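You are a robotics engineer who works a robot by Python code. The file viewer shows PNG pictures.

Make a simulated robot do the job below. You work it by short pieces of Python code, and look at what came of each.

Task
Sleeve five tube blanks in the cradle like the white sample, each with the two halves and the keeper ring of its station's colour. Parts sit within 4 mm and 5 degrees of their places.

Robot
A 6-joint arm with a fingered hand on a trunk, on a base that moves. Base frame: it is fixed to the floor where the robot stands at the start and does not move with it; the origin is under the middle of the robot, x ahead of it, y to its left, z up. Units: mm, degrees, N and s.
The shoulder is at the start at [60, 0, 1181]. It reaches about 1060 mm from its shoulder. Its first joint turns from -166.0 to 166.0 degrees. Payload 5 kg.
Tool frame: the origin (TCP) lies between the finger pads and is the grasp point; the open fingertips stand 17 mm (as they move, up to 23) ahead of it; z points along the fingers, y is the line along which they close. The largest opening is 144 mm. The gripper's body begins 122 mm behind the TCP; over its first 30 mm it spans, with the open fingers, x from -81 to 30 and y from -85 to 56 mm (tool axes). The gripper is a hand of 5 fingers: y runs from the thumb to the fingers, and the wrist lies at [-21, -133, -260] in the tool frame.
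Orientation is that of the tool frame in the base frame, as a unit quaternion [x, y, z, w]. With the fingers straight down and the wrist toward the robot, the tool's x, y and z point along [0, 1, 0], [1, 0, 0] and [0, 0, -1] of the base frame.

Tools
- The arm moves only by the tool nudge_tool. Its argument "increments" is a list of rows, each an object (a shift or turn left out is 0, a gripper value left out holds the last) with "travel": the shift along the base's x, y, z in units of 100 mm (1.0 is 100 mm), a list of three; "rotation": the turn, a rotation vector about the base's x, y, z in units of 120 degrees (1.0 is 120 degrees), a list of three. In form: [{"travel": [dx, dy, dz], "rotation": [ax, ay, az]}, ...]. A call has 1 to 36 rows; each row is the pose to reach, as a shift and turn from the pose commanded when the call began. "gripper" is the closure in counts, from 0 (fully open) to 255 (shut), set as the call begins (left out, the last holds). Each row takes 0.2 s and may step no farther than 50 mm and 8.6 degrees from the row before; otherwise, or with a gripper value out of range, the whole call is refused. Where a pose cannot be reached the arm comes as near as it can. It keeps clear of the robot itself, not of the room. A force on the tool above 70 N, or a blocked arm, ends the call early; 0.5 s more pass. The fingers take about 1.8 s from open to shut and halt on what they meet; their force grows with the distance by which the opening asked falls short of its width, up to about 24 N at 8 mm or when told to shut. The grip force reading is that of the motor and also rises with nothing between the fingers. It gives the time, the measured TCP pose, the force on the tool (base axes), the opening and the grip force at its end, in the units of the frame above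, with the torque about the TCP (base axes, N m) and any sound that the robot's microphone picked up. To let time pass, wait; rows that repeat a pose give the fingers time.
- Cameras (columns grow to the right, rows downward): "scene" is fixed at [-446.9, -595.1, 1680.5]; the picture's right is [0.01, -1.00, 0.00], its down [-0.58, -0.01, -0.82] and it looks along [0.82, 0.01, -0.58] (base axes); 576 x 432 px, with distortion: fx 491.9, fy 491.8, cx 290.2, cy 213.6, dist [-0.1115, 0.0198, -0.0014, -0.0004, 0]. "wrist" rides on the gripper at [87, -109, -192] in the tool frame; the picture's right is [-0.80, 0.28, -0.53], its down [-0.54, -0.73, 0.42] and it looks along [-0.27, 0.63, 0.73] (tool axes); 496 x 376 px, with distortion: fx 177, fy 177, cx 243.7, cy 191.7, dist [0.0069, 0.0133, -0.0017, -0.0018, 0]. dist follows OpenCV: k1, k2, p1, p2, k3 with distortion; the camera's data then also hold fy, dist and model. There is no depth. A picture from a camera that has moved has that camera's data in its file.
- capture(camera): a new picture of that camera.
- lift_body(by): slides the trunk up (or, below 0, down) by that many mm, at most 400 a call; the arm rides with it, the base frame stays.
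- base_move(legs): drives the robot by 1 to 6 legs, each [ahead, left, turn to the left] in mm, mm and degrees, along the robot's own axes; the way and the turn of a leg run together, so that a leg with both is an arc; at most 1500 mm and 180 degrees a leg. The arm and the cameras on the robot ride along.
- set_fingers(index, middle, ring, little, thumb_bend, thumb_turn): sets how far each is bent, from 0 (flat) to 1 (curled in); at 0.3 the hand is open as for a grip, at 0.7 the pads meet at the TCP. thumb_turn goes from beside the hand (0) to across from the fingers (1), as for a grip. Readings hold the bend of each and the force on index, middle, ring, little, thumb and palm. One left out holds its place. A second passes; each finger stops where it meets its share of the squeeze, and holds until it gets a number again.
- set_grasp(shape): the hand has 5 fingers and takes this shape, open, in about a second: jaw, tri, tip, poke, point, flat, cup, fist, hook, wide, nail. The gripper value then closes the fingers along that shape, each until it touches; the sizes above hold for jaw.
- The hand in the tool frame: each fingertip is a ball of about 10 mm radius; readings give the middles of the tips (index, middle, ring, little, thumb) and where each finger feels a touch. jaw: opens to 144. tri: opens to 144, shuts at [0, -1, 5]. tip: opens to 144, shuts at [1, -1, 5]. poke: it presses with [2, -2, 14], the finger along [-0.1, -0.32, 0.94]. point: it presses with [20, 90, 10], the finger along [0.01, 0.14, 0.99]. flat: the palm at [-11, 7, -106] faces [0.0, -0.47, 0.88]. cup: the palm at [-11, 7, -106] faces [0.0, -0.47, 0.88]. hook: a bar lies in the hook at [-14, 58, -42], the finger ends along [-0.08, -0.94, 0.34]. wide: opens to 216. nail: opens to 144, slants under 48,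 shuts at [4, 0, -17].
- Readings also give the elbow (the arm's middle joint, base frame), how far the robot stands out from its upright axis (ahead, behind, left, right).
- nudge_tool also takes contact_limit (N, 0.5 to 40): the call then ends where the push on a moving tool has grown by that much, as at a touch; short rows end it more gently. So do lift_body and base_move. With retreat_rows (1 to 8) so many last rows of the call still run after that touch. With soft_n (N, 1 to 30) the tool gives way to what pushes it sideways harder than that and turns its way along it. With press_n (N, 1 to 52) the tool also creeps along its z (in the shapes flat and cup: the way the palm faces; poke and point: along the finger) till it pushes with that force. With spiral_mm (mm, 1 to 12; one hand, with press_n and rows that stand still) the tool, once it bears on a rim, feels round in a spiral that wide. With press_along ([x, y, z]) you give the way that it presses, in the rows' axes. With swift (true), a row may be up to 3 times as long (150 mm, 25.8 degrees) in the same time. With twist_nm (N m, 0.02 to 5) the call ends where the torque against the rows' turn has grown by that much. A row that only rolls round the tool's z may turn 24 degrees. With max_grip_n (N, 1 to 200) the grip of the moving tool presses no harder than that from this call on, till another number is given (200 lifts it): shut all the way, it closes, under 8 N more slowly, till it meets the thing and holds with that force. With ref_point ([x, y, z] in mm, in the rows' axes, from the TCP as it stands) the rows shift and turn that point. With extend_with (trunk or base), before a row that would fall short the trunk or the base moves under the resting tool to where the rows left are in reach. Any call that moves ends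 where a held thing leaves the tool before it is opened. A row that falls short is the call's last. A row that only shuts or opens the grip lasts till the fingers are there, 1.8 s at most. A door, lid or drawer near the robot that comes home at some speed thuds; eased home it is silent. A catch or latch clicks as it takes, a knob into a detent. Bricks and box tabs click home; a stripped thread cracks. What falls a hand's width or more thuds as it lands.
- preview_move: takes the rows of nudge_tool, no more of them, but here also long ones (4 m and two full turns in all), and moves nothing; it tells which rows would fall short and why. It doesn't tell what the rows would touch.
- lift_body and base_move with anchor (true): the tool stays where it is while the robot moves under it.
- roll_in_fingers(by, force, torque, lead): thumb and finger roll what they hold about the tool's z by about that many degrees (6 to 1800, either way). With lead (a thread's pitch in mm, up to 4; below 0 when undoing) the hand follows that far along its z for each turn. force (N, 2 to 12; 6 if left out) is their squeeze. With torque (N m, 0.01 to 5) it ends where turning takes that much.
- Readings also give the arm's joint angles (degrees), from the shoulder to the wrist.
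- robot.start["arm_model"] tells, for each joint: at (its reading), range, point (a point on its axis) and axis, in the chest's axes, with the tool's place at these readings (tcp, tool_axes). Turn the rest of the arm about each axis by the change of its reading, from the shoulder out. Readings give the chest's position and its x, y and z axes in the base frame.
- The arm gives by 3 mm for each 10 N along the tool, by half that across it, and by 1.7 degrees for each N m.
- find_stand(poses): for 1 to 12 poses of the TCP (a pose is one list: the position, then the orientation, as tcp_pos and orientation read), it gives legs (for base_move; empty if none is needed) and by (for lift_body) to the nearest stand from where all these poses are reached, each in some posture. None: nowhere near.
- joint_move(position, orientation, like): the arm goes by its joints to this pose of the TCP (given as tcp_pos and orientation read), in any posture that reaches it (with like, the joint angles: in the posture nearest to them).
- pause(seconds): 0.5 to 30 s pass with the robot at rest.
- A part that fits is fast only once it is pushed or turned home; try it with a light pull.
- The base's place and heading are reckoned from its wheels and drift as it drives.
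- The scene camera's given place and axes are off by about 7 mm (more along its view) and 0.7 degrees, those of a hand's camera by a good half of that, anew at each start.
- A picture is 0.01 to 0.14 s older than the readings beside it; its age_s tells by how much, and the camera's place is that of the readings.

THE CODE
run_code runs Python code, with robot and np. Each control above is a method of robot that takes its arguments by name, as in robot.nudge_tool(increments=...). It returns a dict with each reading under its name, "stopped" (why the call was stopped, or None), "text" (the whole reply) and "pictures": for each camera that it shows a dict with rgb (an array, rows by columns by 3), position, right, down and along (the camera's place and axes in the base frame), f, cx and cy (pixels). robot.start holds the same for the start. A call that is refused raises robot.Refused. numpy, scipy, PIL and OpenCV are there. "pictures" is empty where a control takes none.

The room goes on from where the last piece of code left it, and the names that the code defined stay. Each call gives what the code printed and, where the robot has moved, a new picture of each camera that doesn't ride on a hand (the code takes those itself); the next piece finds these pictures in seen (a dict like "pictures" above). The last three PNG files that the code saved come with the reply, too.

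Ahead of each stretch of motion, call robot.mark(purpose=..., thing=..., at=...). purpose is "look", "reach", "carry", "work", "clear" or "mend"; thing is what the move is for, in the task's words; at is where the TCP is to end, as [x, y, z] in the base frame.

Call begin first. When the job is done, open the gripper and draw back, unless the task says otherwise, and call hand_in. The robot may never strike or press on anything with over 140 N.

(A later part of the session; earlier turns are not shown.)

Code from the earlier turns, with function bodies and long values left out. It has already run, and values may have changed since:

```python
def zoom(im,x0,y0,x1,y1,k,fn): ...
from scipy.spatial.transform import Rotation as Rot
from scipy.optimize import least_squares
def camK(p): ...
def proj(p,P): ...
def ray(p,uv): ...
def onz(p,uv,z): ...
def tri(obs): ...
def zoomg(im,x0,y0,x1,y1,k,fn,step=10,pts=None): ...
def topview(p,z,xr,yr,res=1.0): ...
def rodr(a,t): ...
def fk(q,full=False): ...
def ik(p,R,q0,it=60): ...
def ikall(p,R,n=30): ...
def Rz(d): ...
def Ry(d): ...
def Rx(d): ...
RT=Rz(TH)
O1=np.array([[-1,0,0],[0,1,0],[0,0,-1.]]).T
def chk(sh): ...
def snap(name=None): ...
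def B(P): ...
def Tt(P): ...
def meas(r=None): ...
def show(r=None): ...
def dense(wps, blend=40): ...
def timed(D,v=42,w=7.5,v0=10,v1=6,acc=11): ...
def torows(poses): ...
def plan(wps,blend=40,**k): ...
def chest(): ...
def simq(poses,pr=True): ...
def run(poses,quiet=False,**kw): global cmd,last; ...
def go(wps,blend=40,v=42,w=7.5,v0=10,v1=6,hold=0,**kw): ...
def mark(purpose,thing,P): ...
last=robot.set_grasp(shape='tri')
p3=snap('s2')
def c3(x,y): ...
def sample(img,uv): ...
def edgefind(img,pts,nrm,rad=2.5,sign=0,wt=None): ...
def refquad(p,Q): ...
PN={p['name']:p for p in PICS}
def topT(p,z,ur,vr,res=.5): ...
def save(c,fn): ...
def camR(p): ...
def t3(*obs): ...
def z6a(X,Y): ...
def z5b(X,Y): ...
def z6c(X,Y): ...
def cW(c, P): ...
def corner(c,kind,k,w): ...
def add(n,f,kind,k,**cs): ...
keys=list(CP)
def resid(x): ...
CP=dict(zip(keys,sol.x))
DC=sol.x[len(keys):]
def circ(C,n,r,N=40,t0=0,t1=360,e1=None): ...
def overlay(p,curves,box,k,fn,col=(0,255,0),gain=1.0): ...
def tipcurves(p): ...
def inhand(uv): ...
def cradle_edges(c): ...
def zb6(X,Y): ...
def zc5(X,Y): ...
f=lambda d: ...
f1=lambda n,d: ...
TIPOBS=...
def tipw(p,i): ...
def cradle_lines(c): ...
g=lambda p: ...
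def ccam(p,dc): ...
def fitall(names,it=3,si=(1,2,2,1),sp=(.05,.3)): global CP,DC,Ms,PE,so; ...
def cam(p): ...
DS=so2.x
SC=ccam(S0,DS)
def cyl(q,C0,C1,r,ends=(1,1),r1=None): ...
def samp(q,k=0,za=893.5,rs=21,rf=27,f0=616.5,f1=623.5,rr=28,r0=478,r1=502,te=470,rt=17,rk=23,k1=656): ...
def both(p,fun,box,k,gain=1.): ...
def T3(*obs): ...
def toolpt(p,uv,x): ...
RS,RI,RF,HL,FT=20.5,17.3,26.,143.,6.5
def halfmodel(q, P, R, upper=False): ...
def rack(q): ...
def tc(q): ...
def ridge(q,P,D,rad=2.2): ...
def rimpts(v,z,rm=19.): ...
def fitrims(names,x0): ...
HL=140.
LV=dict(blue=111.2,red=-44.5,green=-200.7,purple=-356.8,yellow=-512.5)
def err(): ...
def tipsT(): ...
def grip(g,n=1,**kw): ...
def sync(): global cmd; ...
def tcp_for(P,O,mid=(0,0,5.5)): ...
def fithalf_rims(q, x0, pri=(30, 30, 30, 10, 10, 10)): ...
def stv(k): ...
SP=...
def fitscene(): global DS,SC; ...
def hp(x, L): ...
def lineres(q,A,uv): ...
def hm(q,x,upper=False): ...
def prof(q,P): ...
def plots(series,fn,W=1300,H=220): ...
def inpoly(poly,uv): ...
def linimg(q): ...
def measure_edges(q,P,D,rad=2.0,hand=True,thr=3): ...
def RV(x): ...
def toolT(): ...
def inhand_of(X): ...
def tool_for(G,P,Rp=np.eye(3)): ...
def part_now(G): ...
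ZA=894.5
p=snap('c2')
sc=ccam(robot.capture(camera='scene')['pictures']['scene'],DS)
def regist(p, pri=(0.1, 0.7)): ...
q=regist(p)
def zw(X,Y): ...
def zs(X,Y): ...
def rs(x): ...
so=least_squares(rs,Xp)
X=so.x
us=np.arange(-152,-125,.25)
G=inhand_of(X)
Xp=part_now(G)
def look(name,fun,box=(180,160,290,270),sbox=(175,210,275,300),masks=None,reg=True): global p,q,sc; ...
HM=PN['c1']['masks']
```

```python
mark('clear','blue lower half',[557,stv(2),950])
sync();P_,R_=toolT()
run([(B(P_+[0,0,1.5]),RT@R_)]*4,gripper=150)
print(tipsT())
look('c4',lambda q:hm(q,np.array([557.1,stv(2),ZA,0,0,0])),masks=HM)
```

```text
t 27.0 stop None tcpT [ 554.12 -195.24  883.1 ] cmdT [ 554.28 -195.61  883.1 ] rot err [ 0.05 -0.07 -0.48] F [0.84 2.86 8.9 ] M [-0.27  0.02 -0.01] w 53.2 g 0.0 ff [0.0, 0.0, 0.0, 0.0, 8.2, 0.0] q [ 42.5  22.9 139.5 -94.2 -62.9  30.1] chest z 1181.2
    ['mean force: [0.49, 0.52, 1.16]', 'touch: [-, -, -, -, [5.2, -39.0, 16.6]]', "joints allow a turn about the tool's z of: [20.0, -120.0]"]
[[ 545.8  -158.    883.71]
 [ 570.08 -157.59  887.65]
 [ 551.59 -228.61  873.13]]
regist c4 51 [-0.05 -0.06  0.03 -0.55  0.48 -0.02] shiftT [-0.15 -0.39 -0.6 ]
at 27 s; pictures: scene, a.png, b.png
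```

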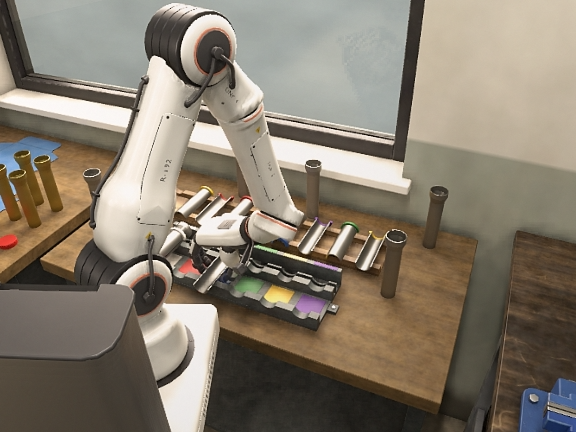

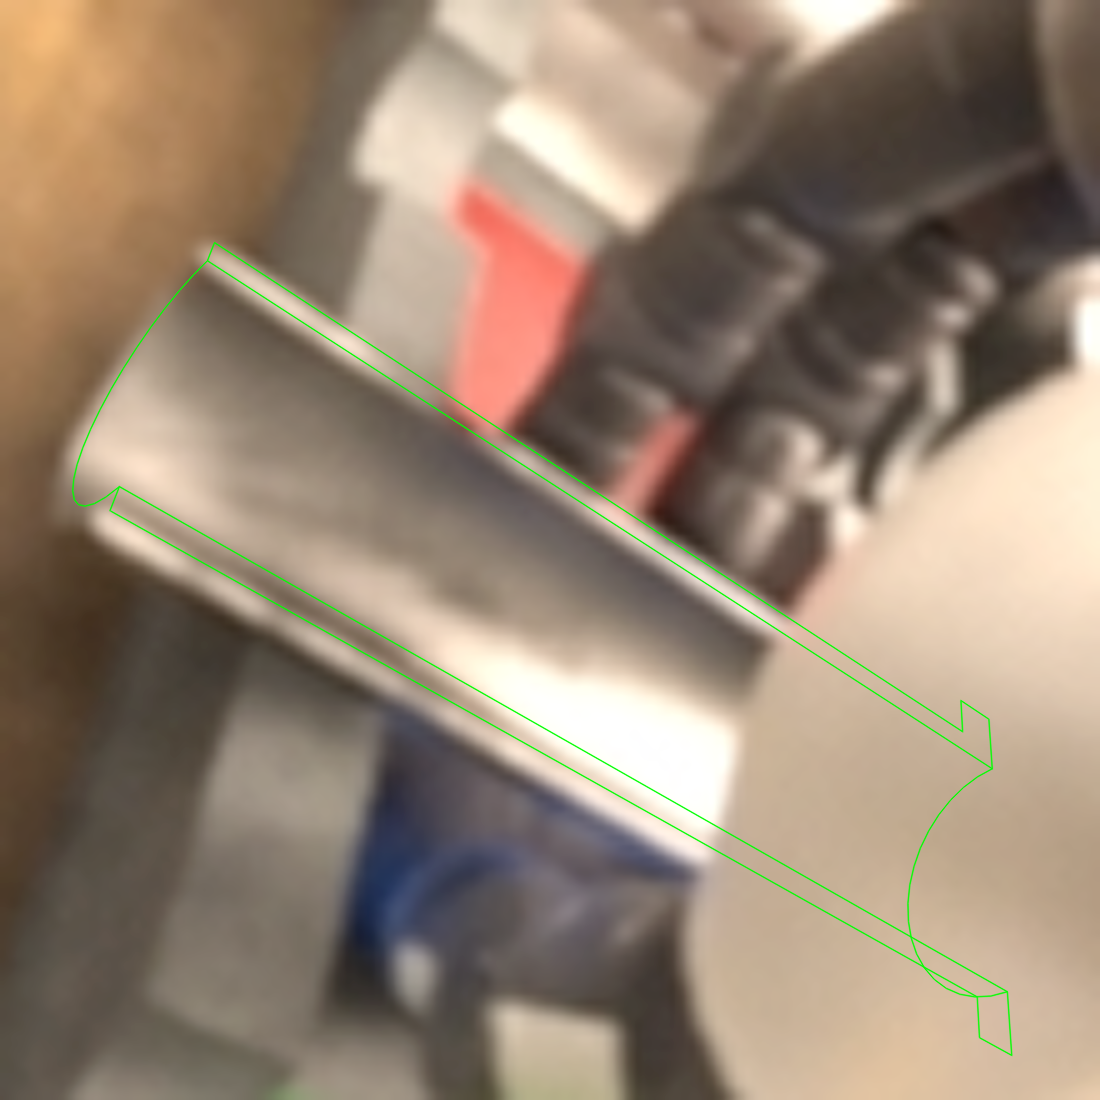

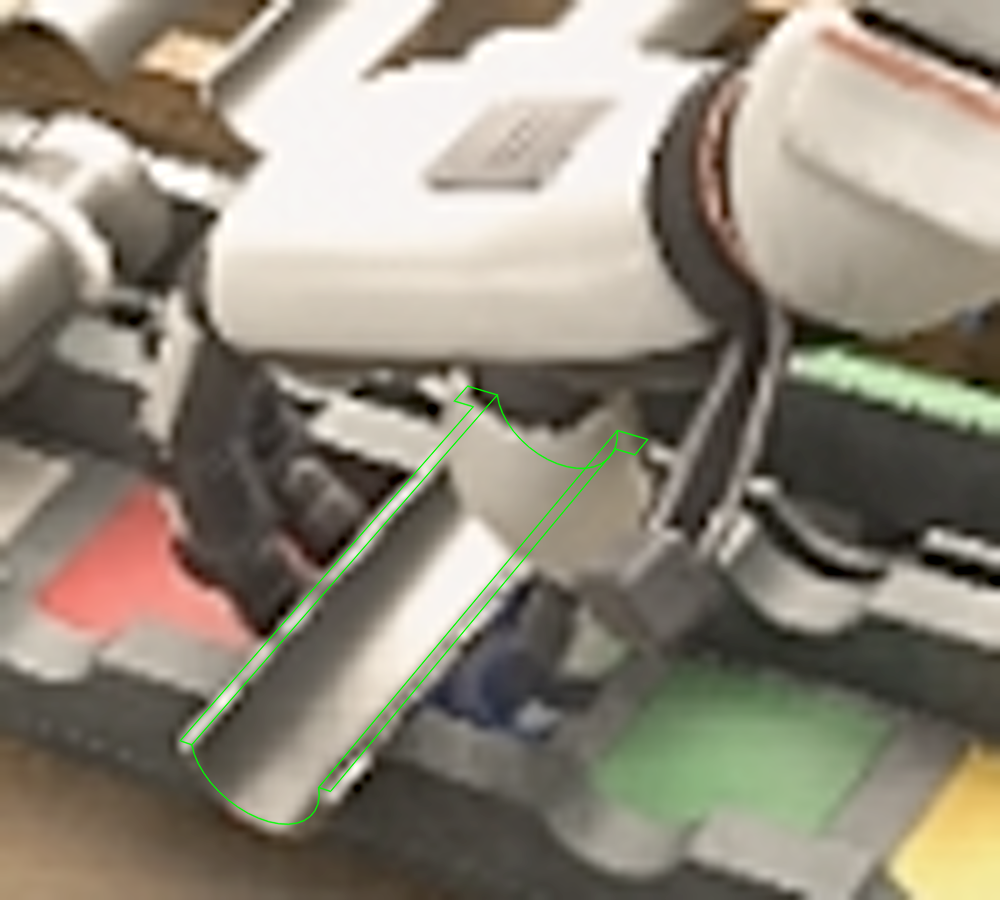

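```python
print(last['fingertips'])
sync();P_,R_=toolT()
mark('clear','blue lower half',[620,-198,950])
OL=Rx(6)@O1
go([(P_+[0,0,45],R_,20),([615,-198,950],OL)],v0=5)
look('d1',lambda q:hm(q,np.array([557.1,stv(2),ZA,0,0,0])),box=(110,170,250,310))
```

```text
[[12.0, 35.8, 5.6], [-12.4, 38.9, 5.1], [-34.7, -11.6, -85.1], [-51.8, -9.6, -92.9], [0.2, -34.8, 2.8]]
t 28.9 stop None tcpT [ 615.34 -197.84  949.3 ] cmdT [ 615. -198.  950.] rot err [-0.07  0.18 -0.14] F [ 0.21 -0.24 -0.1 ] M [-0.03 -0.01 -0.01] w 58.9 g 0.1 ff [0.0, 0.0, 0.0, 0.1, 0.1, 0.0] q [  35.3   19.8  123.7 -110.1  -70.3   61.9] chest z 1181.0
    ["joints allow a turn about the tool's z of: [60.0, -130.0]"]
regist d1 193 [-0.06 -0.01 -0.08 -0.54  0.3   0.12] shiftT [-0.24 -0.24 -0.53]
at 29 s; pictures: scene, a.png, b.png
```

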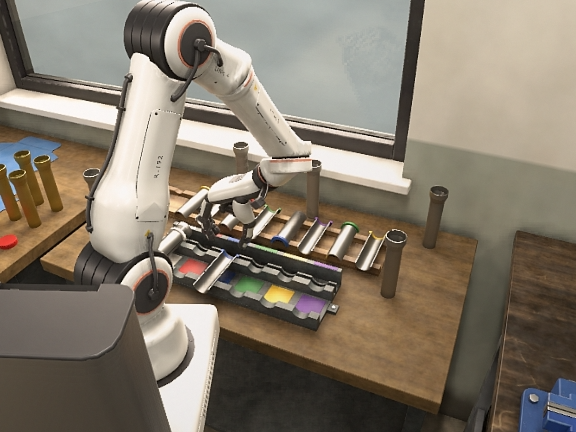

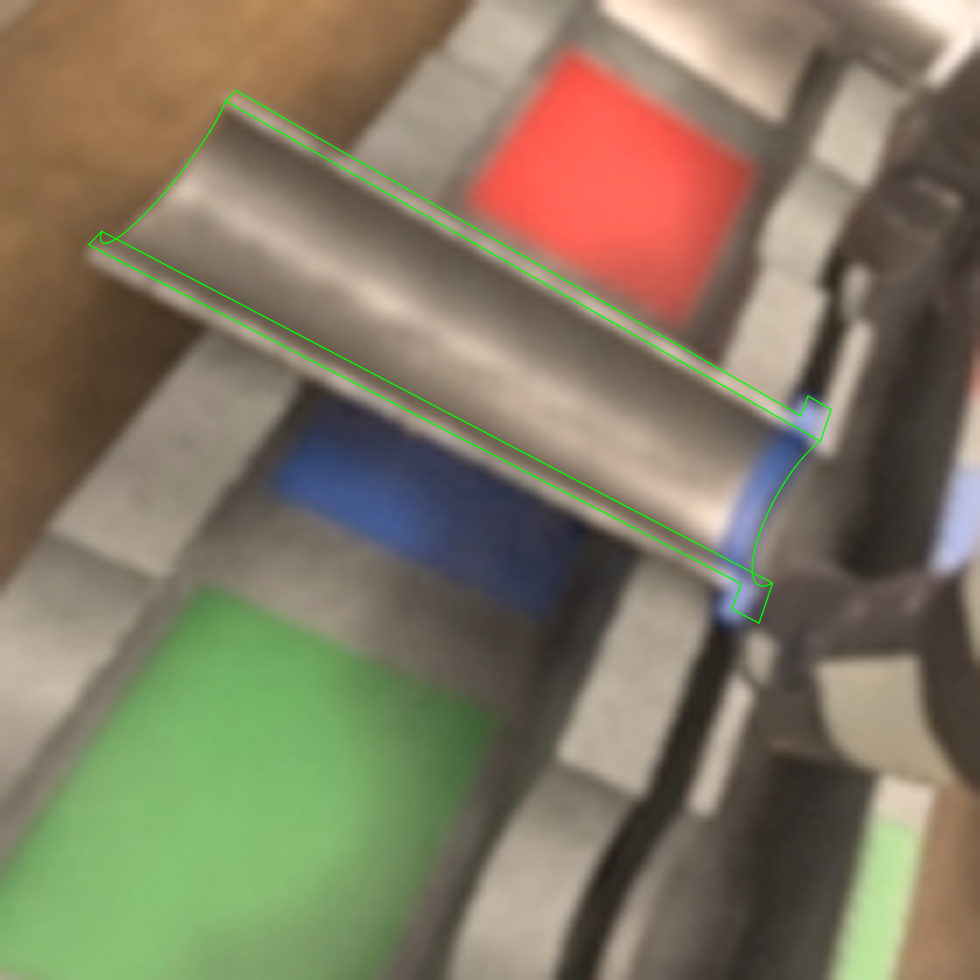

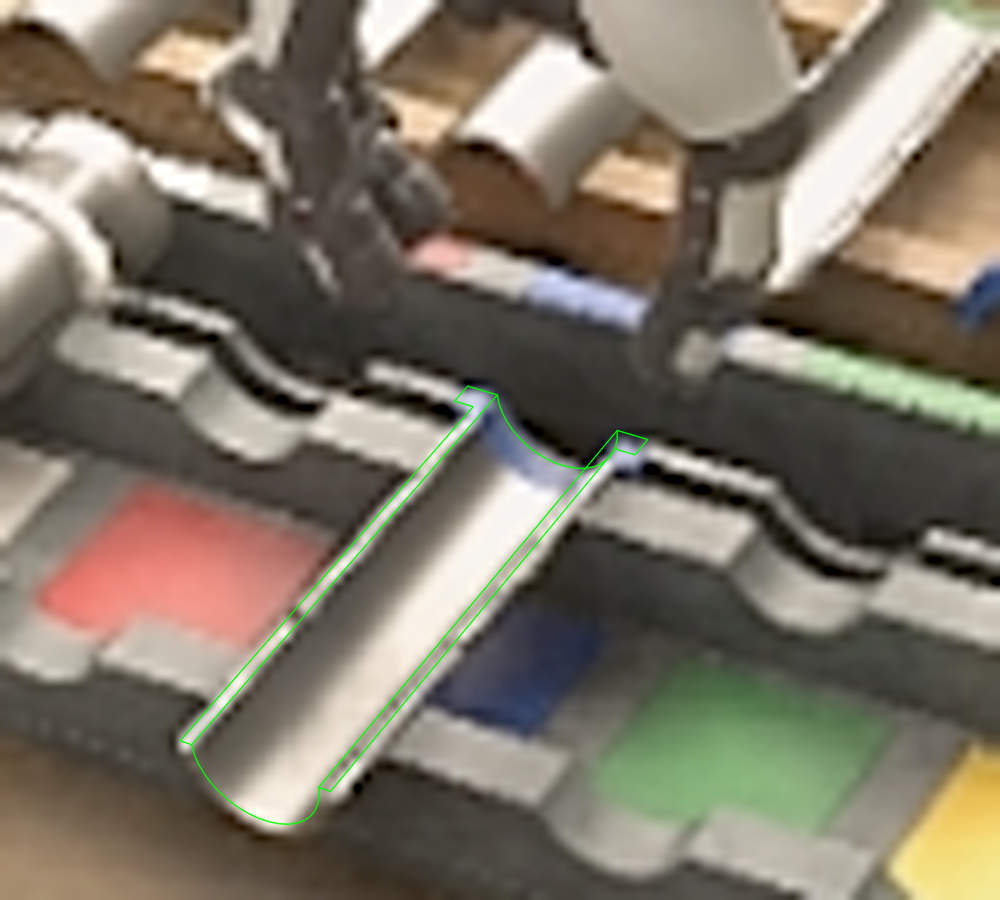

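```python
def vis_ok(q,uv):
    ok=np.ones(len(uv),bool)
    if q['rgb'].shape[1]==496: ok&=~inhand(uv)
    for m in q.get('xm',[]): ok&=~inpoly(np.array(m,np.float32),uv)
    return ok
def ridge2(q,P,D,rad=2.2,thr=15):
    uv=proj(q,P);d=proj(q,P+D)-uv;d/=np.linalg.norm(d,axis=1)[:,None];n=np.c_[-d[:,1],d[:,0]]
    H,W=q['rgb'].shape[:2]
    ok=(uv[:,0]>5)&(uv[:,0]<W-6)&(uv[:,1]>5)&(uv[:,1]<H-6)&(((P-q['position'])@q['along'])>30);uv[~ok]=10
    ok&=vis_ok(q,uv);w=8 if W==496 else 5
    ts=np.arange(-rad-w*.25,rad+w*.25+.01,.25);I=sample(q['rgb'],uv[:,None,:]+ts[None,:,None]*n[:,None,:])[...,2]
    g=np.minimum(I[:,w:-w]-I[:,:-2*w],I[:,w:-w]-I[:,2*w:])*1.0+.5*(I[:,w:-w]*2-I[:,:-2*w]-I[:,2*w:]);t=ts[w:-w];k=g.argmax(1);ok&=(k>0)&(k<len(t)-1);k=np.clip(k,1,len(t)-2);i=np.arange(len(k))
    a,b,c=g[i,k-1],g[i,k],g[i,k+1];off=t[k]+.125*(a-c)/(a-2*b+c-1e-9)
    return uv+off[:,None]*n,n,ok&(b>thr)
def edge2(q,P,D,rad=2.,thr=5,wt=None):
    uv=proj(q,P);d=proj(q,P+D)-uv;d/=np.linalg.norm(d,axis=1)[:,None];n=np.c_[-d[:,1],d[:,0]]
    H,W=q['rgb'].shape[:2]
    ok=(uv[:,0]>5)&(uv[:,0]<W-6)&(uv[:,1]>5)&(uv[:,1]<H-6)&(((P-q['position'])@q['along'])>30);uv[~ok]=10
    ok&=vis_ok(q,uv);e,g=edgefind(q['rgb'],uv,n,rad,wt=wt);return e,n,ok&(g>thr)
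RM=19.3
def fit_lower(x0,cams,pri=(5,5,5,8,5,5),rads=(3,2,1.5),pr=True):
    x=np.array(x0,float);x0=x.copy()
    Lr=np.array([[a,s_*RM,0] for s_ in(1,-1) for a in np.linspace(-136,-10,22)]);Dr=np.tile([1.,0,0],(len(Lr),1))
    t=np.radians(np.linspace(10,170,11));Le=np.c_[np.full(11,-HL),RI*np.cos(t),-RI*np.sin(t)];De=np.c_[np.zeros(11),-np.sin(t),-np.cos(t)]
    for rad in rads:
        O=[]
        for q in cams:
            wr=q['rgb'].shape[1]==496
            P=hp(x,Lr);e,n,ok=ridge2(q,P,hp(x,Lr+Dr)-P,rad if wr else min(rad,1.75));O.append((q,Lr,e,n,ok,.4))
            if wr:
                L2=Le.copy();seen_out=(hp(x,[-HL,0,0])[0]-q['position'])@(hp(x,[1,0,0])[0]-hp(x,[0,0,0])[0])>0
                if seen_out: L2[:,1:]*=21/RI
                P=hp(x,L2);e,n,ok=edge2(q,P,hp(x,L2+De)-P,rad,wt=None);ok[8:]=False;O.append((q,L2,e,n,ok,.5))
        so=least_squares(lambda y:np.concatenate([((proj(q,hp(y,L))-e)*n).sum(1)[ok]/s_ for q,L,e,n,ok,s_ in O]+[(y-x0)/np.array(pri)]),x,loss='cauchy');x=so.x
    if pr: print('fit',x,'sd',np.sqrt(np.diag(np.linalg.inv(so.jac.T@so.jac))),[int(o[4].sum()) for o in O],'med',np.median(np.abs(so.fun)).round(2))
    return x
Xb=fit_lower([557.1,stv(2),892.5,6,0,0],[q,sc])
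overlay(q,hm(q,Xb),(110,170,250,310),8,'a.png',gain=1.2)
# sample axis height from its silhouettes
def fit_cyl(x0,parts,cams,pri,rads=(2.5,1.5,1.5)):
    pass
za=892.3
fun=lambda q:samp(q,za=za,rs=21,rf=26,f0=617.2,f1=623.7,rr=27.5,r0=484.5,r1=504.5,te=481,rt=16.5,rk=22.5,k1=657)
overlay(cam(p3),fun(cam(p3)),(132,80,256,182),9,'b.png')
overlay(SC,fun(SC),(125,210,205,285),13,'c.png');
```

```text
fit [ 556.88 -198.22  895.1     2.74   -0.99   -0.43] sd [0.85 0.81 1.46 0.8  1.47 0.78] [42, 8, 39] med 0.24
at 29 s; pictures: a.png, b.png, c.png
```

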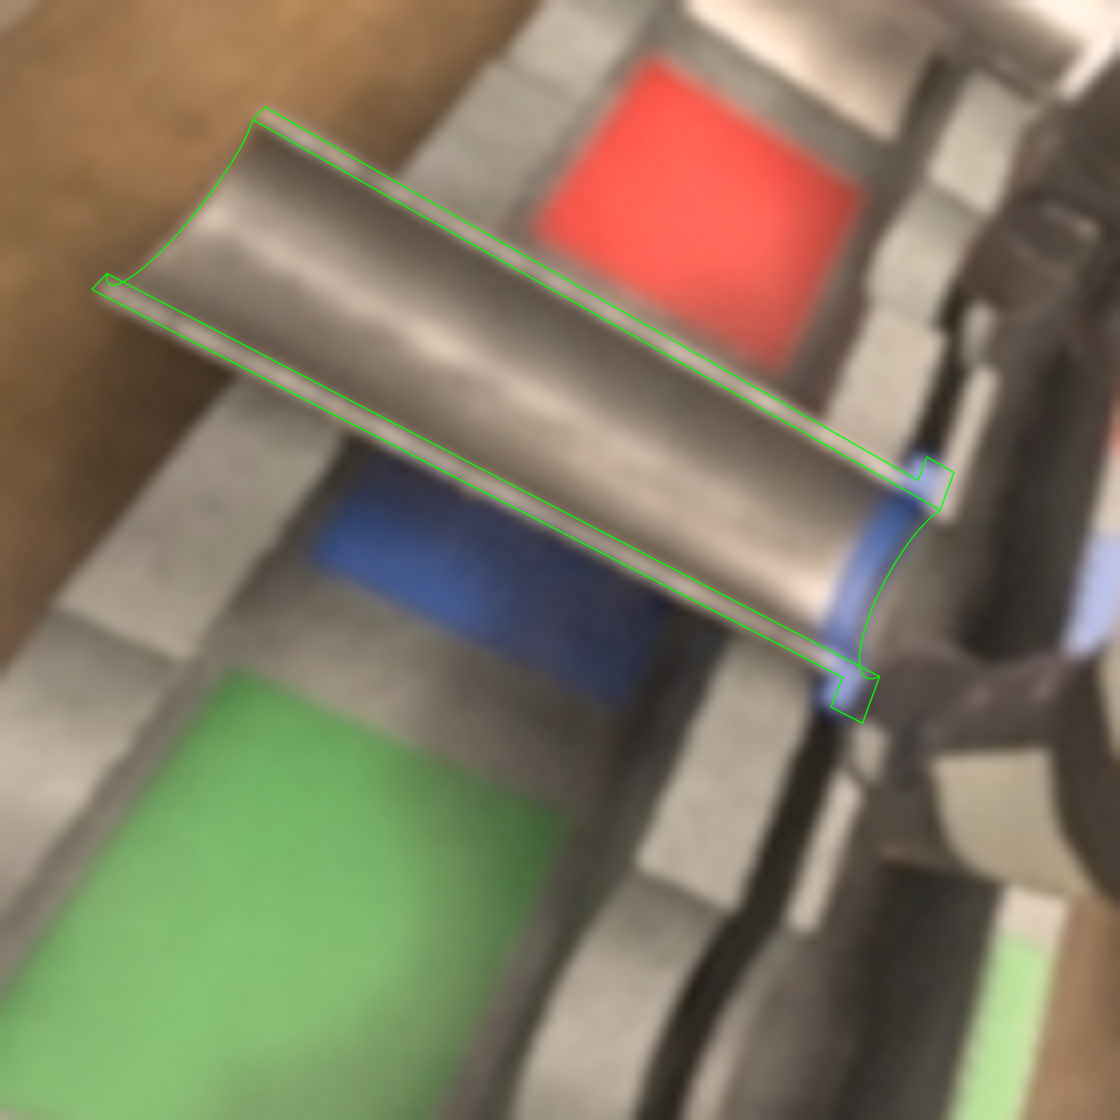

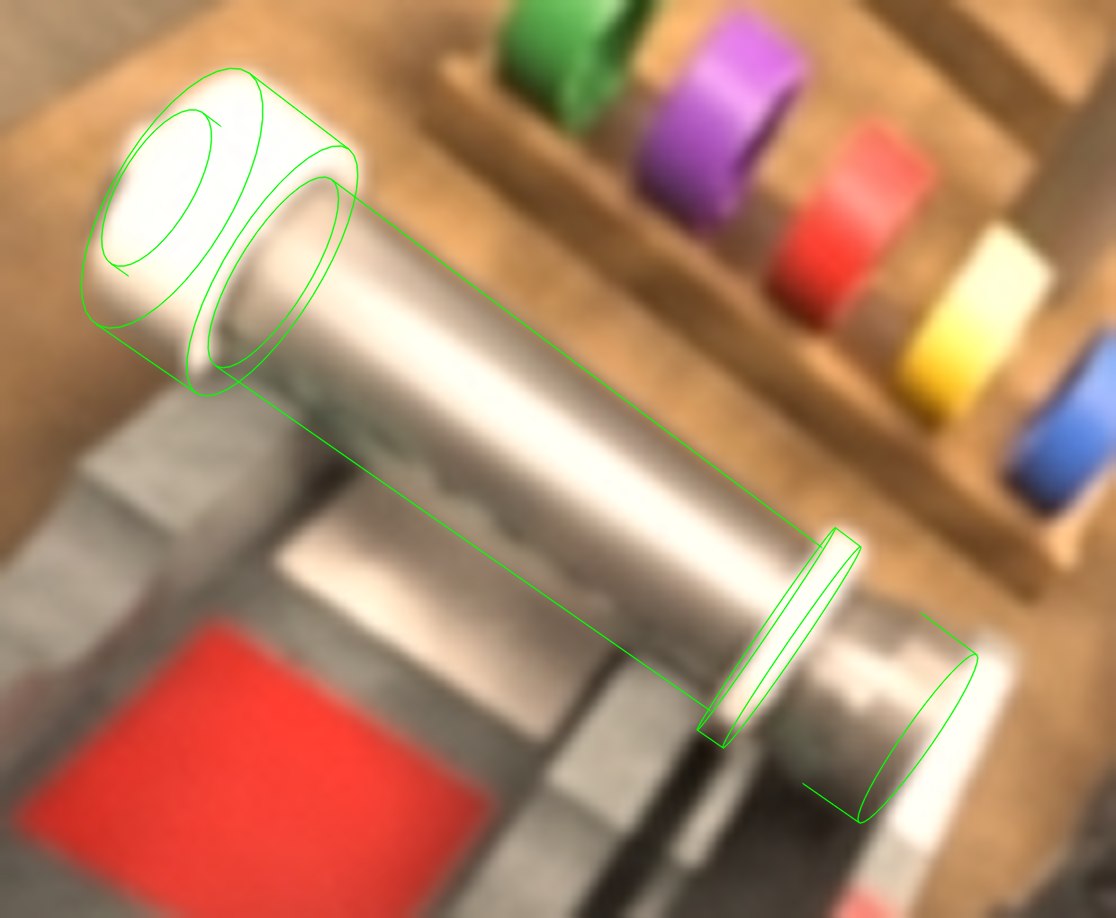

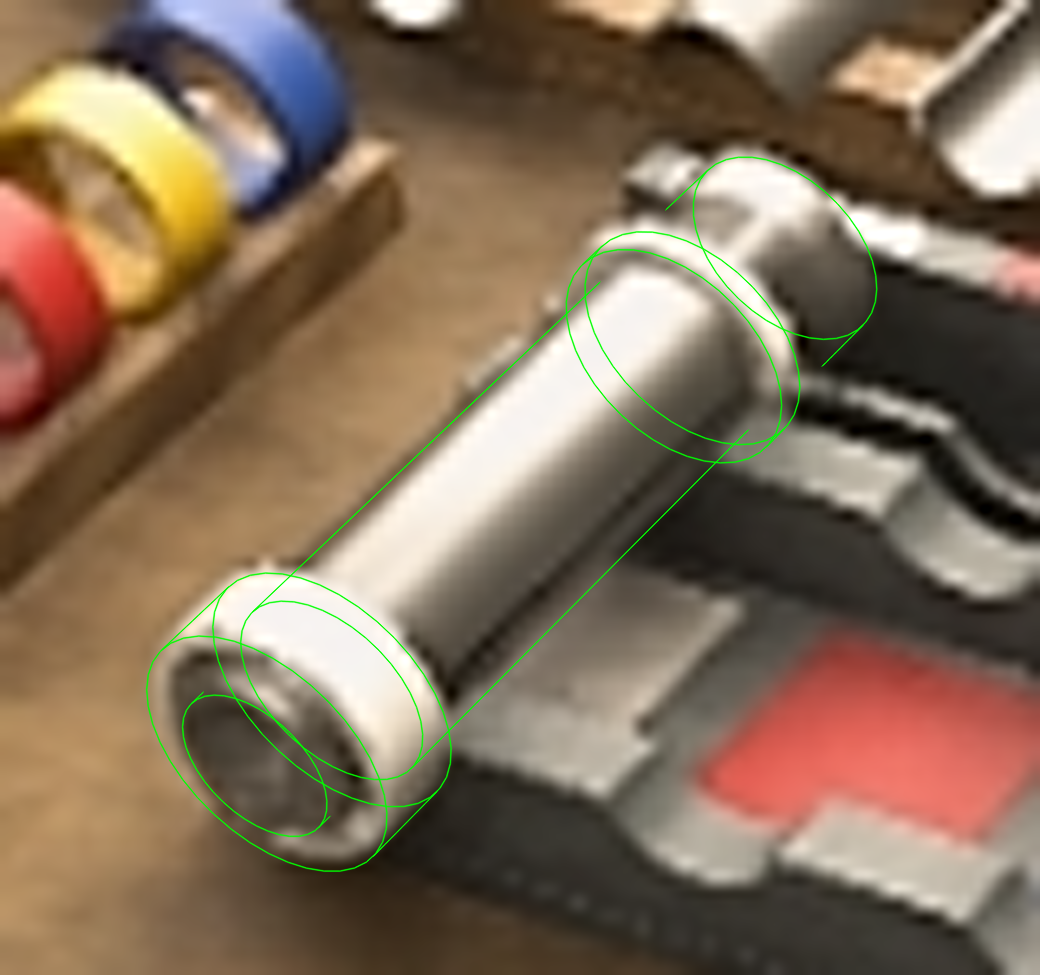

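```python
PN['d1']['masks']=[np.array([(118,205),(140,178),(232,226),(218,264)],np.float32)]
def fitall(names,it=2,si=(1,2,2,1),sp=(.07,.4),pr=True):
    global CP,DC,so,Ms
    for n in names: PE.setdefault(n,np.zeros(6))
    for _ in range(it):
        P,D,kinds=cradle_edges(CP);Pw=cW(CP,P);Dw=cW(CP,P+D)-Pw
        Ms={}
        for n in names:
            e,nn,ok,g=measure_edges(cam(PN[n]),Pw,Dw)
            if n=='after base': ok&=np.isin(kinds,['F','R','S'])
            if n[0]=='c': ok&=~((kinds=='P')&(P[:,0]<540))
            Ms[n]=(e,nn,ok,g)
        def rs(x):
            c=dict(zip(keys,x));K=len(keys);dc=x[K:K+10];pe=x[K+10:].reshape(-1,6);Pw=cW(c,cradle_edges(c)[0]);r=[]
            for i,n in enumerate(names):
                e,nn,ok,g=Ms[n];r.append((((proj(ccam(ccam(PN[n],dc),pe[i]),Pw[ok])-e[ok])*nn[ok]).sum(1))/.45)
            r=np.concatenate(r);r=np.sign(r)*np.sqrt(2*(np.sqrt(1+r*r)-1));r=[r]
            for p,i,uv in TIPOBS[:3]: r.append((proj(ccam(p,dc),tipw(p,i))[0]-uv)/.8)
            r+=[dc[:3]/.5,dc[3:6]/[2.5,2.5,4],dc[6:]/np.array(si),(pe[:,:3]/sp[0]).ravel(),(pe[:,3:]/sp[1]).ravel(),[(c['zp']-858.7)/.5]]
            return np.concatenate(r)
        so=least_squares(rs,np.r_[[CP[k] for k in keys],DC,np.ravel([PE[n] for n in names])])
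        K=len(keys);CP={k:float(v) for k,v in zip(keys,so.x)};DC=so.x[K:K+10];PE.update(zip(names,so.x[K+10:].reshape(-1,6)))
    sd=np.sqrt(np.diag(np.linalg.inv(so.jac.T@so.jac)))
    print({k:round(v,2) for k,v in CP.items()});print('DC',DC,sd[K:K+10],'cost',so.cost,[(n,int(Ms[n][2].sum())) for n in names]);print({n:PE[n] for n in names})
fitall(['s1','s2','s3','c1','c2','c3','c4','d1','after base'])
x=fitrims(['s1','s2','s3','s4'],[883,19.3]+list(LV.values()))
```

```text
{'v0': -38.4, 'yaw': -0.13, 'pitch': 80.01, 'pa0': 530.04, 'pa1': 591.33, 'pw': 30.19, 'zp': 858.53, 'wa0': 657.25, 'wa1': 669.05, 'sw': 30.24, 'zw': 899.87, 'fa0': 505.23, 'fa1': 523.39, 'ra0': 597.23, 'ra1': 614.92, 'ba0': 624.66, 'ba1': 629.47, 'zs': 888.36, 'zb': 888.2, 'nw': 19.54, 'nb': 21.13}
DC [-0.47  0.73  0.08  3.13 -1.03 -1.33  0.28  0.05 -1.03 -0.07] [0.11 0.1  0.07 0.68 0.77 1.16 0.19 0.29 0.51 0.15] cost 254.9237977469898 [('s1', 255), ('s2', 243), ('s3', 27), ('c1', 81), ('c2', 50), ('c3', 49), ('c4', 45), ('d1', 156), ('after base', 174)]
{'s1': array([ 0.04,  0.09,  0.03,  0.52, -0.32,  0.24]), 's2': array([-0.09,  0.03,  0.08, -0.05,  0.18, -0.07]), 's3': array([ 0.01, -0.02,  0.01, -0.09, -0.1 , -0.13]), 'c1': array([ 0.07, -0.03,  0.01, -0.29, -0.47,  0.12]), 'c2': array([-0.08, -0.01,  0.  , -0.14,  0.56, -0.5 ]), 'c3': array([-0.02,  0.04, -0.04,  0.78,  0.14,  0.33]), 'c4': array([ 0.  , -0.03,  0.01, -0.15,  0.06,  0.1 ]), 'd1': array([ 0.02, -0.03,  0.  , -0.24, -0.14, -0.04]), 'after base': array([ 0.02,  0.  , -0.11, -0.1 ,  0.25, -0.07])}
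s1 purple 0 None 3 0.0
s1 yellow 14 -0.03 2 0.11
s2 green 0 None 4 -0.0
s3 blue 1 0.19 2 -0.04
s3 red 14 -0.02 14 0.01
s4 blue 11 0.05 7 -0.06
s4 red 8 0.12 0 None
[ 884.88   19.37  108.88  -46.88 -203.05 -358.71 -514.6 ]
at 29 s; pictures: none, as the robot has not moved
```

```python
LV=dict(blue=108.9,red=-46.9,green=-203.0,purple=-358.7,yellow=-514.6);LZ=884.9;LU=859.7;ZA=895.7
SP=[([X_[0]-.9,X_[1]-2.3,LZ],uv) for X_,uv in SP];fitscene()
def stv(k): return float(Tt(cW(CP,[557,-k*CP['pitch'],0])[0])[1])
def grooveu(k): return float(Tt(cW(CP,[(CP['ra1']+CP['ba0'])/2,-k*CP['pitch'],0])[0])[0])
print([(round(stv(k),1),round(grooveu(k),1)) for k in range(6)])
OL=Rx(5)@O1;GA=64.
def lowgrasp(Xh,O,dz=.5): return tcp_for(Xh[:3]+RV(Xh[3:])@np.array([66-GA,0,0]),O,(0,0,dz))
Xh=np.array([LU-66,LV['green'],LZ,0,0,0])
mark('reach','green lower half',lowgrasp(Xh,OL))
Pg=lowgrasp(Xh,OL)
go([(Pg+[-25,0,60],OL,40),(Pg+[0,0,30],OL)],gripper=168)
p=snap('a_green');PN['a_green']=p;q=cam(p)
Xf=fit_lower(Xh,[q,cam(p3)],pri=(3,3,.5,3,.5,1))
overlay(q,hm(q,Xf)+tipcurves(q),(130,150,300,376),5,'a.png',gain=1.2);print(last['fingertips'])
```

```text
[ 0.1  -0.27  0.37  3.44  6.52 -2.27 -0.54 -0.3   0.14 -0.01] [-0.04 -0.18  0.    0.    0.14 -0.    0.34 -0.05 -0.33 -0.41 -0.06 -0.18  0.06  0.11 -0.07 -0.09  0.34  0.01 -0.52 -0.32] 0.08445822417931502
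[(-38.4, 619.8), (-118.4, 619.6), (-198.4, 619.4), (-278.5, 619.3), (-358.5, 619.1), (-438.5, 618.9)]
t 31.7 stop None tcpT [ 795.96 -203.13  916.  ] cmdT [ 795.7  -203.04  915.4 ] rot err [ 0.29 -0.08  0.07] F [-0.05 -0.13  0.2 ] M [-0.01 -0.03  0.01] w 48.6 g 0.1 ff [0.0, 0.1, 0.1, 0.0, 0.1, 0.1] q [  32.    44.4   87.2 -111.2  -77.2   76. ] chest z 1181.5
    ["joints allow a turn about the tool's z of: [80.0, -140.0]"]
fit [ 793.81 -202.5   885.25    1.83   -0.03   -0.23] sd [0.3  0.45 0.85 0.87 0.45 0.28] [27, 8, 7, 2] med 0.24
[[12.1, 34.8, 6.5], [-12.0, 33.7, 4.6], [-34.9, -10.1, -78.9], [-51.4, -11.5, -87.8], [0.5, -36.2, 3.8]]
at 32 s; pictures: scene, a.png
```

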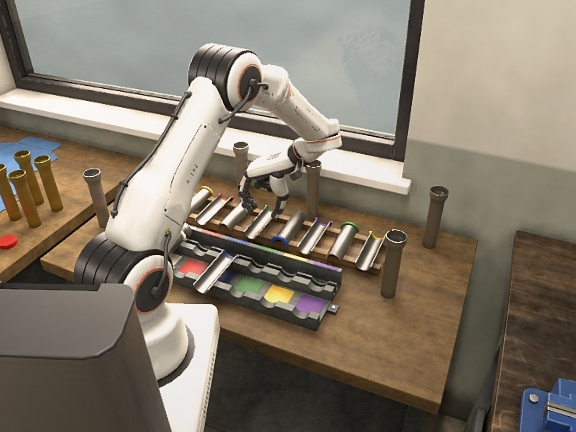

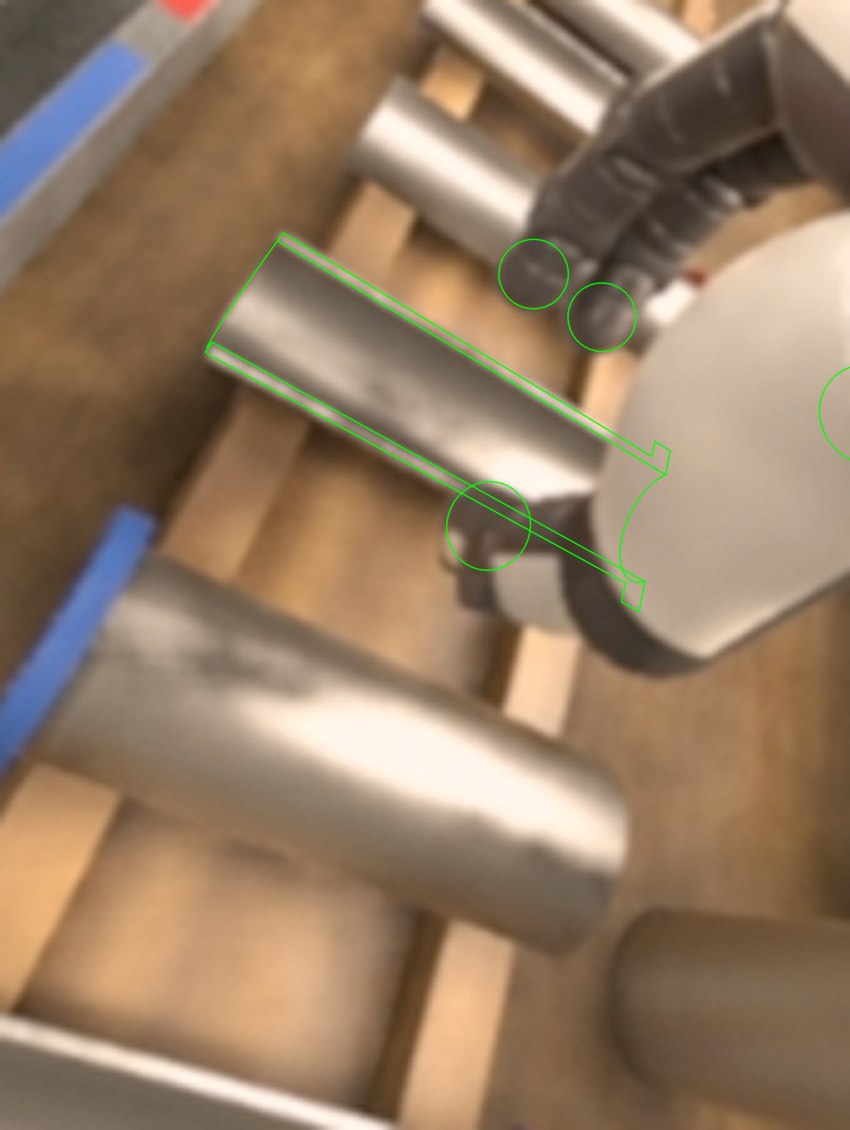

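```python
Xh=np.array([793.8,-202.7,LZ,0,0,0]);Pg=lowgrasp(Xh,OL)
go([(Pg-err(),OL)],v=14,contact_limit=4)
print(Pg,tipsT())
if not last['stopped']:
    grip(255,max_grip_n=4)
    print(tipsT(),last['fingertips'])
p=snap('g_green');PN['g_green']=p;q=cam(p)
overlay(q,hm(q,Xh)+tipcurves(q),(150,160,290,290),8,'a.png',gain=1.2);
```

```text
t 33.4 stop None tcpT [ 796.06 -202.86  885.7 ] cmdT [ 795.54 -202.66  884.8 ] rot err [0.26 0.03 0.07] F [-0.41  0.7  -0.8 ] M [ 0.01 -0.02 -0.01] w 48.6 g 0.1 ff [0.0, 0.0, 0.0, 0.0, 0.0, 0.0] q [  32.1   47.6   86.7 -111.   -75.1   73. ] chest z 1181.5
    ["joints allow a turn about the tool's z of: [80.0, -130.0]"]
[ 795.8  -202.74  885.4 ] [[ 783.92 -167.63  882.43]
 [ 808.02 -168.87  884.2 ]
 [ 795.61 -238.56  878.6 ]]
t 34.9 stop None tcpT [ 796.06 -202.86  885.2 ] cmdT [ 795.54 -202.66  884.8 ] rot err [0.26 0.03 0.07] F [-0.35  0.07  0.  ] M [ 0.   -0.03  0.  ] w 35.5 g 3.8 ff [2.8, 1.3, 0.0, 0.0, 3.2, 0.1] q [  32.1   47.6   86.7 -111.   -75.    73. ] chest z 1181.5
    ['mean force: [0.13, 0.56, -0.09]', 'touch: [[12.6, 20.1, 2.9], [-12.6, 20.8, 2.7], -, -, [0.1, -18.2, 2.5]]', "joints allow a turn about the tool's z of: [80.0, -130.0]"]
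[[ 783.82 -173.43  881.69]
 [ 807.63 -173.92  882.94]
 [ 796.6  -230.09  878.78]] [[12.2, 29.0, 6.2], [-11.6, 28.6, 4.9], [-35.4, -9.5, -85.4], [-52.2, -9.6, -93.6], [-0.5, -27.7, 3.9]]
at 35 s; pictures: scene, a.png
```

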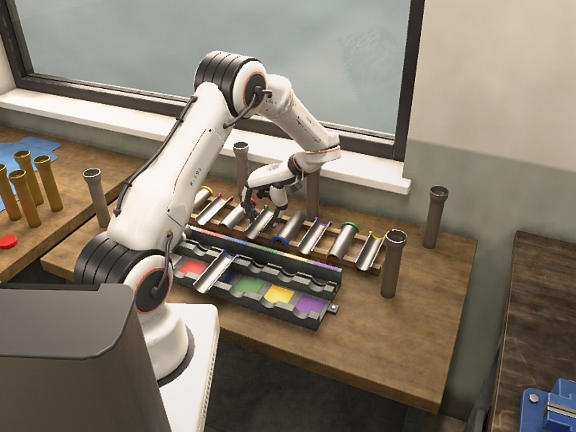

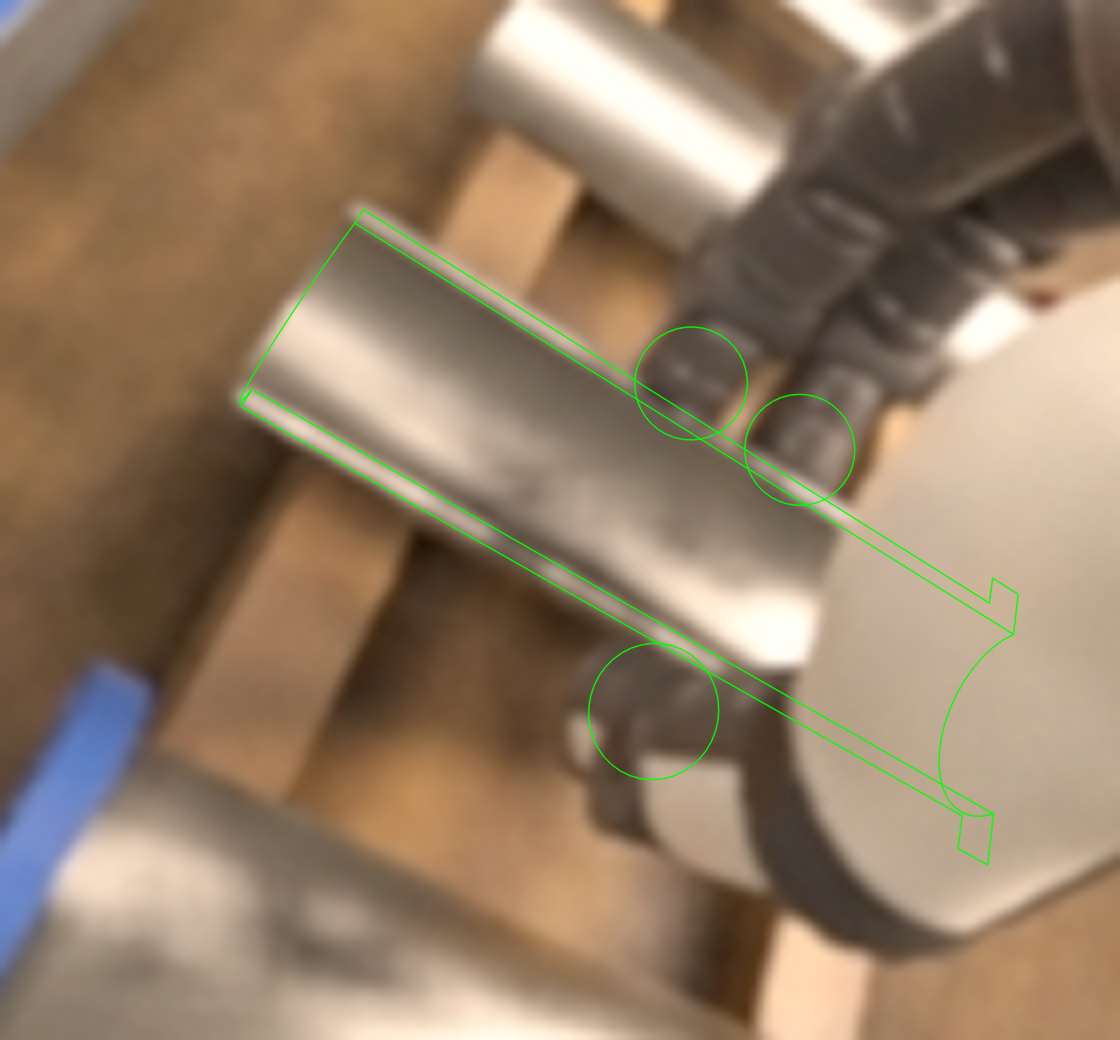

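```python
def seat(k,dz=0): return np.array([grooveu(k)-63.2,stv(k),ZA+dz])
RC=Rz(CP['yaw'])
Xg=fit_lower(Xh,[q],pri=(3,1,1,3,1,1));G=inhand_of(Xg);print(G[0])
P_,R_=toolT();sync()
mark('carry','green lower half',tool_for(G,seat(3),RC)[0])
Pt,Rt=tool_for(G,seat(3,14),RC)
go([([P_[0],P_[1],948],R_,35),([Pt[0],Pt[1],950],Rt,30),(Pt,Rt)],v0=5,max_grip_n=5)
Xp=part_now(G);print(Xp,last['fingertips'])
look('e1',lambda q:hm(q,Xp),box=(160,160,290,290),sbox=(200,215,300,315),masks=HM)
Xf=fit_lower(Xp,[q],pri=(3,1,4,6,3,2))
```

```text
fit [ 792.75 -202.42  885.09    0.29    0.16   -0.11] sd [0.45 0.62 0.89 0.81 0.88 0.57] [22, 8] med 0.19
[3.32 0.44 0.15]
t 37.7 stop None tcpT [ 558.8  -279.68  908.3 ] cmdT [ 559.38 -278.9   909.82] rot err [-0.19  0.18  0.04] F [ 0.38  0.38 -2.1 ] M [0.01 0.   0.01] w 36.6 g 4.7 ff [2.7, 1.7, 0.0, 0.1, 4.4, 0.0] q [  47.6   21.6  129.2 -115.7  -69.2   50.3] chest z 1181.4
    ['touch: [[12.5, 19.6, 2.5], [-12.8, 20.7, 2.9], -, -, [0.1, -19.1, 1.3]]', "joints allow a turn about the tool's z of: [40.0, -110.0]"]
[ 555.48 -279.24  908.19   -0.19    0.18   -0.09] [[13.4, 27.9, 4.2], [-11.6, 28.6, 4.9], [-35.0, -6.6, -90.9], [-52.6, -9.1, -98.6], [-0.5, -27.7, 3.9]]
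regist e1 109 [ 0.03 -0.01  0.05 -0.02 -0.58  0.29] shiftT [-0.24  0.6   0.07]
fit [ 555.97 -279.1   909.9    -0.47    0.43   -0.23] sd [0.6  0.98 1.53 1.07 1.79 1.09] [22, 8] med 0.15
at 38 s; pictures: scene, a.png, b.png
```

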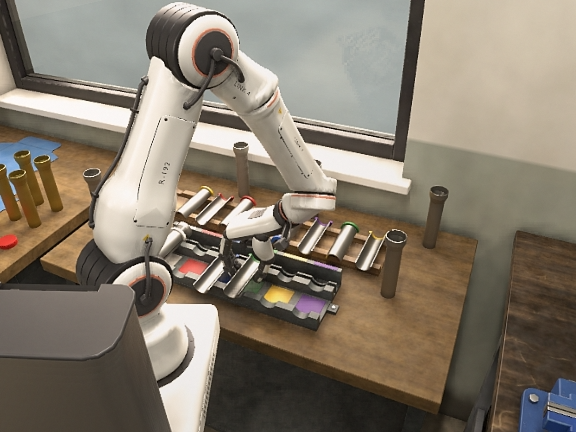

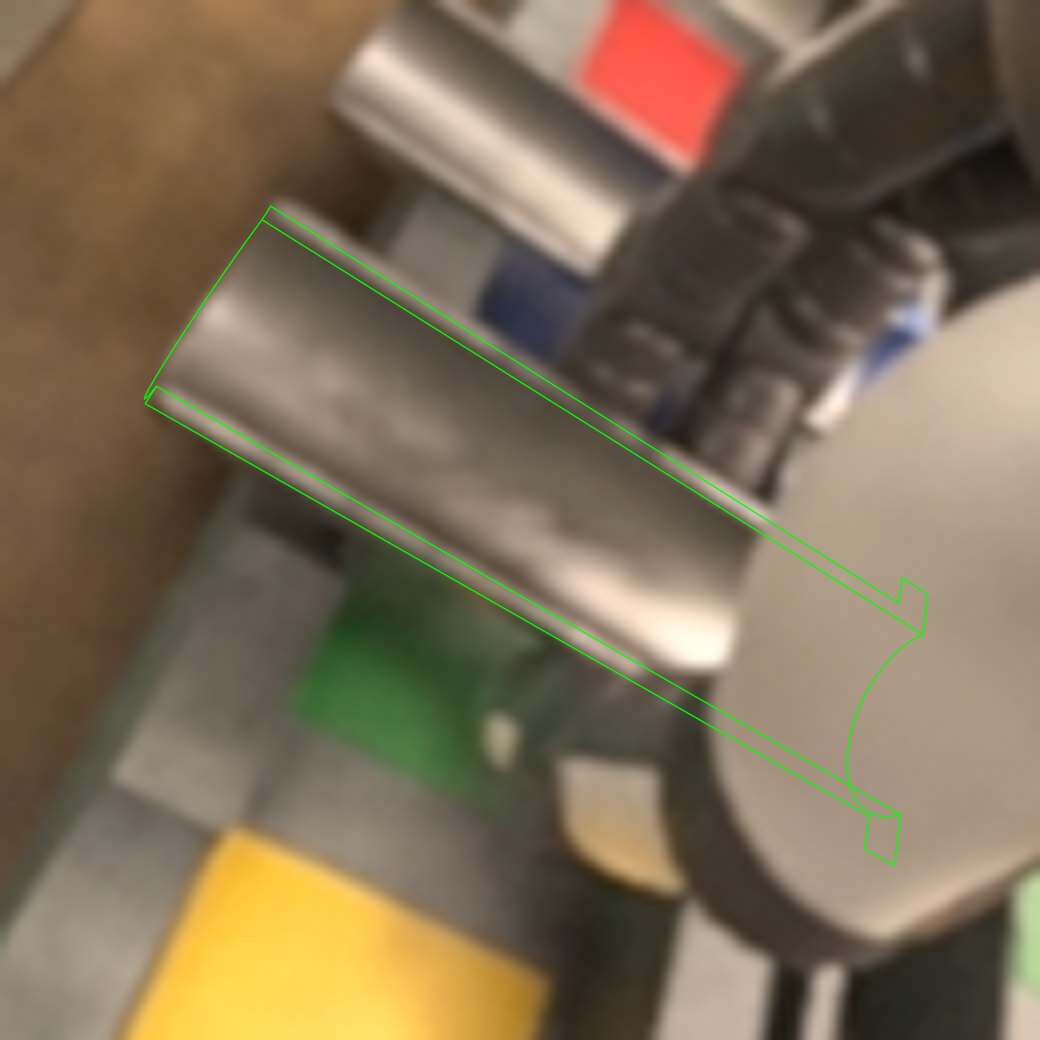

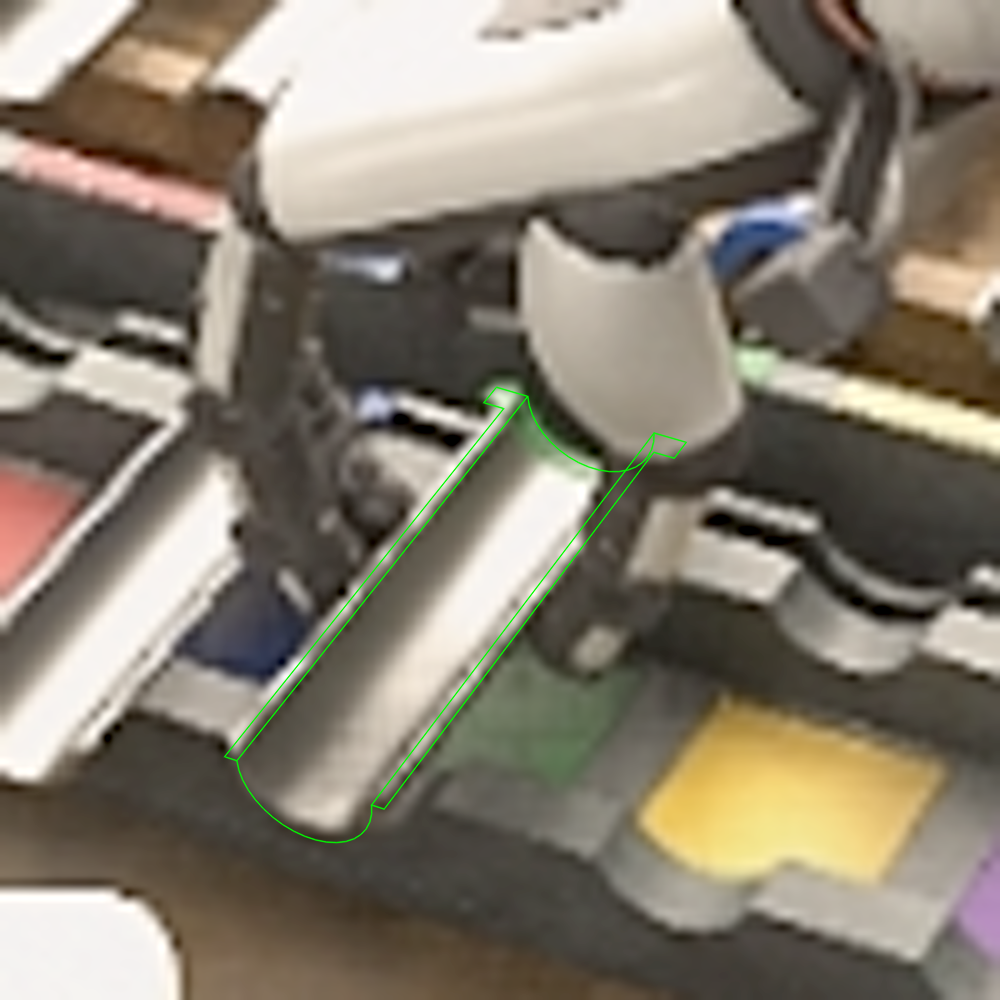

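```python
G=inhand_of(Xf);sync()
go([tool_for(G,seat(3,-2.5),RC)],v=6,contact_limit=3)
Xp=part_now(G);print(Xp,seat(3))
look('e2',lambda q:hm(q,np.r_[seat(3),0,0,0]),box=(160,160,290,290),sbox=None,masks=HM)
Xf=fit_lower(Xp,[q],pri=(3,1,4,6,3,2))
```

```text
t 38.7 stop None tcpT [ 559.18 -277.77  892.5 ] cmdT [ 558.9  -279.02  891.62] rot err [-0.26  0.   -0.01] F [-1.13  1.36 -1.9 ] M [-0.03  0.01 -0.03] w 36.4 g 4.9 ff [3.1, 2.0, 0.0, 0.0, 4.1, 0.0] q [  47.9   23.8  129.3 -115.   -67.4   47. ] chest z 1181.4
    ['touch: [[13.3, 21.3, 3.3], [-11.9, 21.1, 2.6], -, -, [0.0, -16.9, 1.5]]', "joints allow a turn about the tool's z of: [40.0, -110.0]"]
[ 556.33 -277.2   894.08   -0.26    0.     -0.14] [ 556.06 -278.46  895.7 ]
regist e2 97 [-0.04 -0.07  0.03 -0.61  0.83 -0.39] shiftT [-0.14 -0.98 -0.48]
fit [ 555.4  -277.36  891.96    0.     -0.01   -0.31] sd [0.69 1.   1.56 1.15 1.96 1.19] [21, 7] med 0.17
at 39 s; pictures: scene, a.png
```

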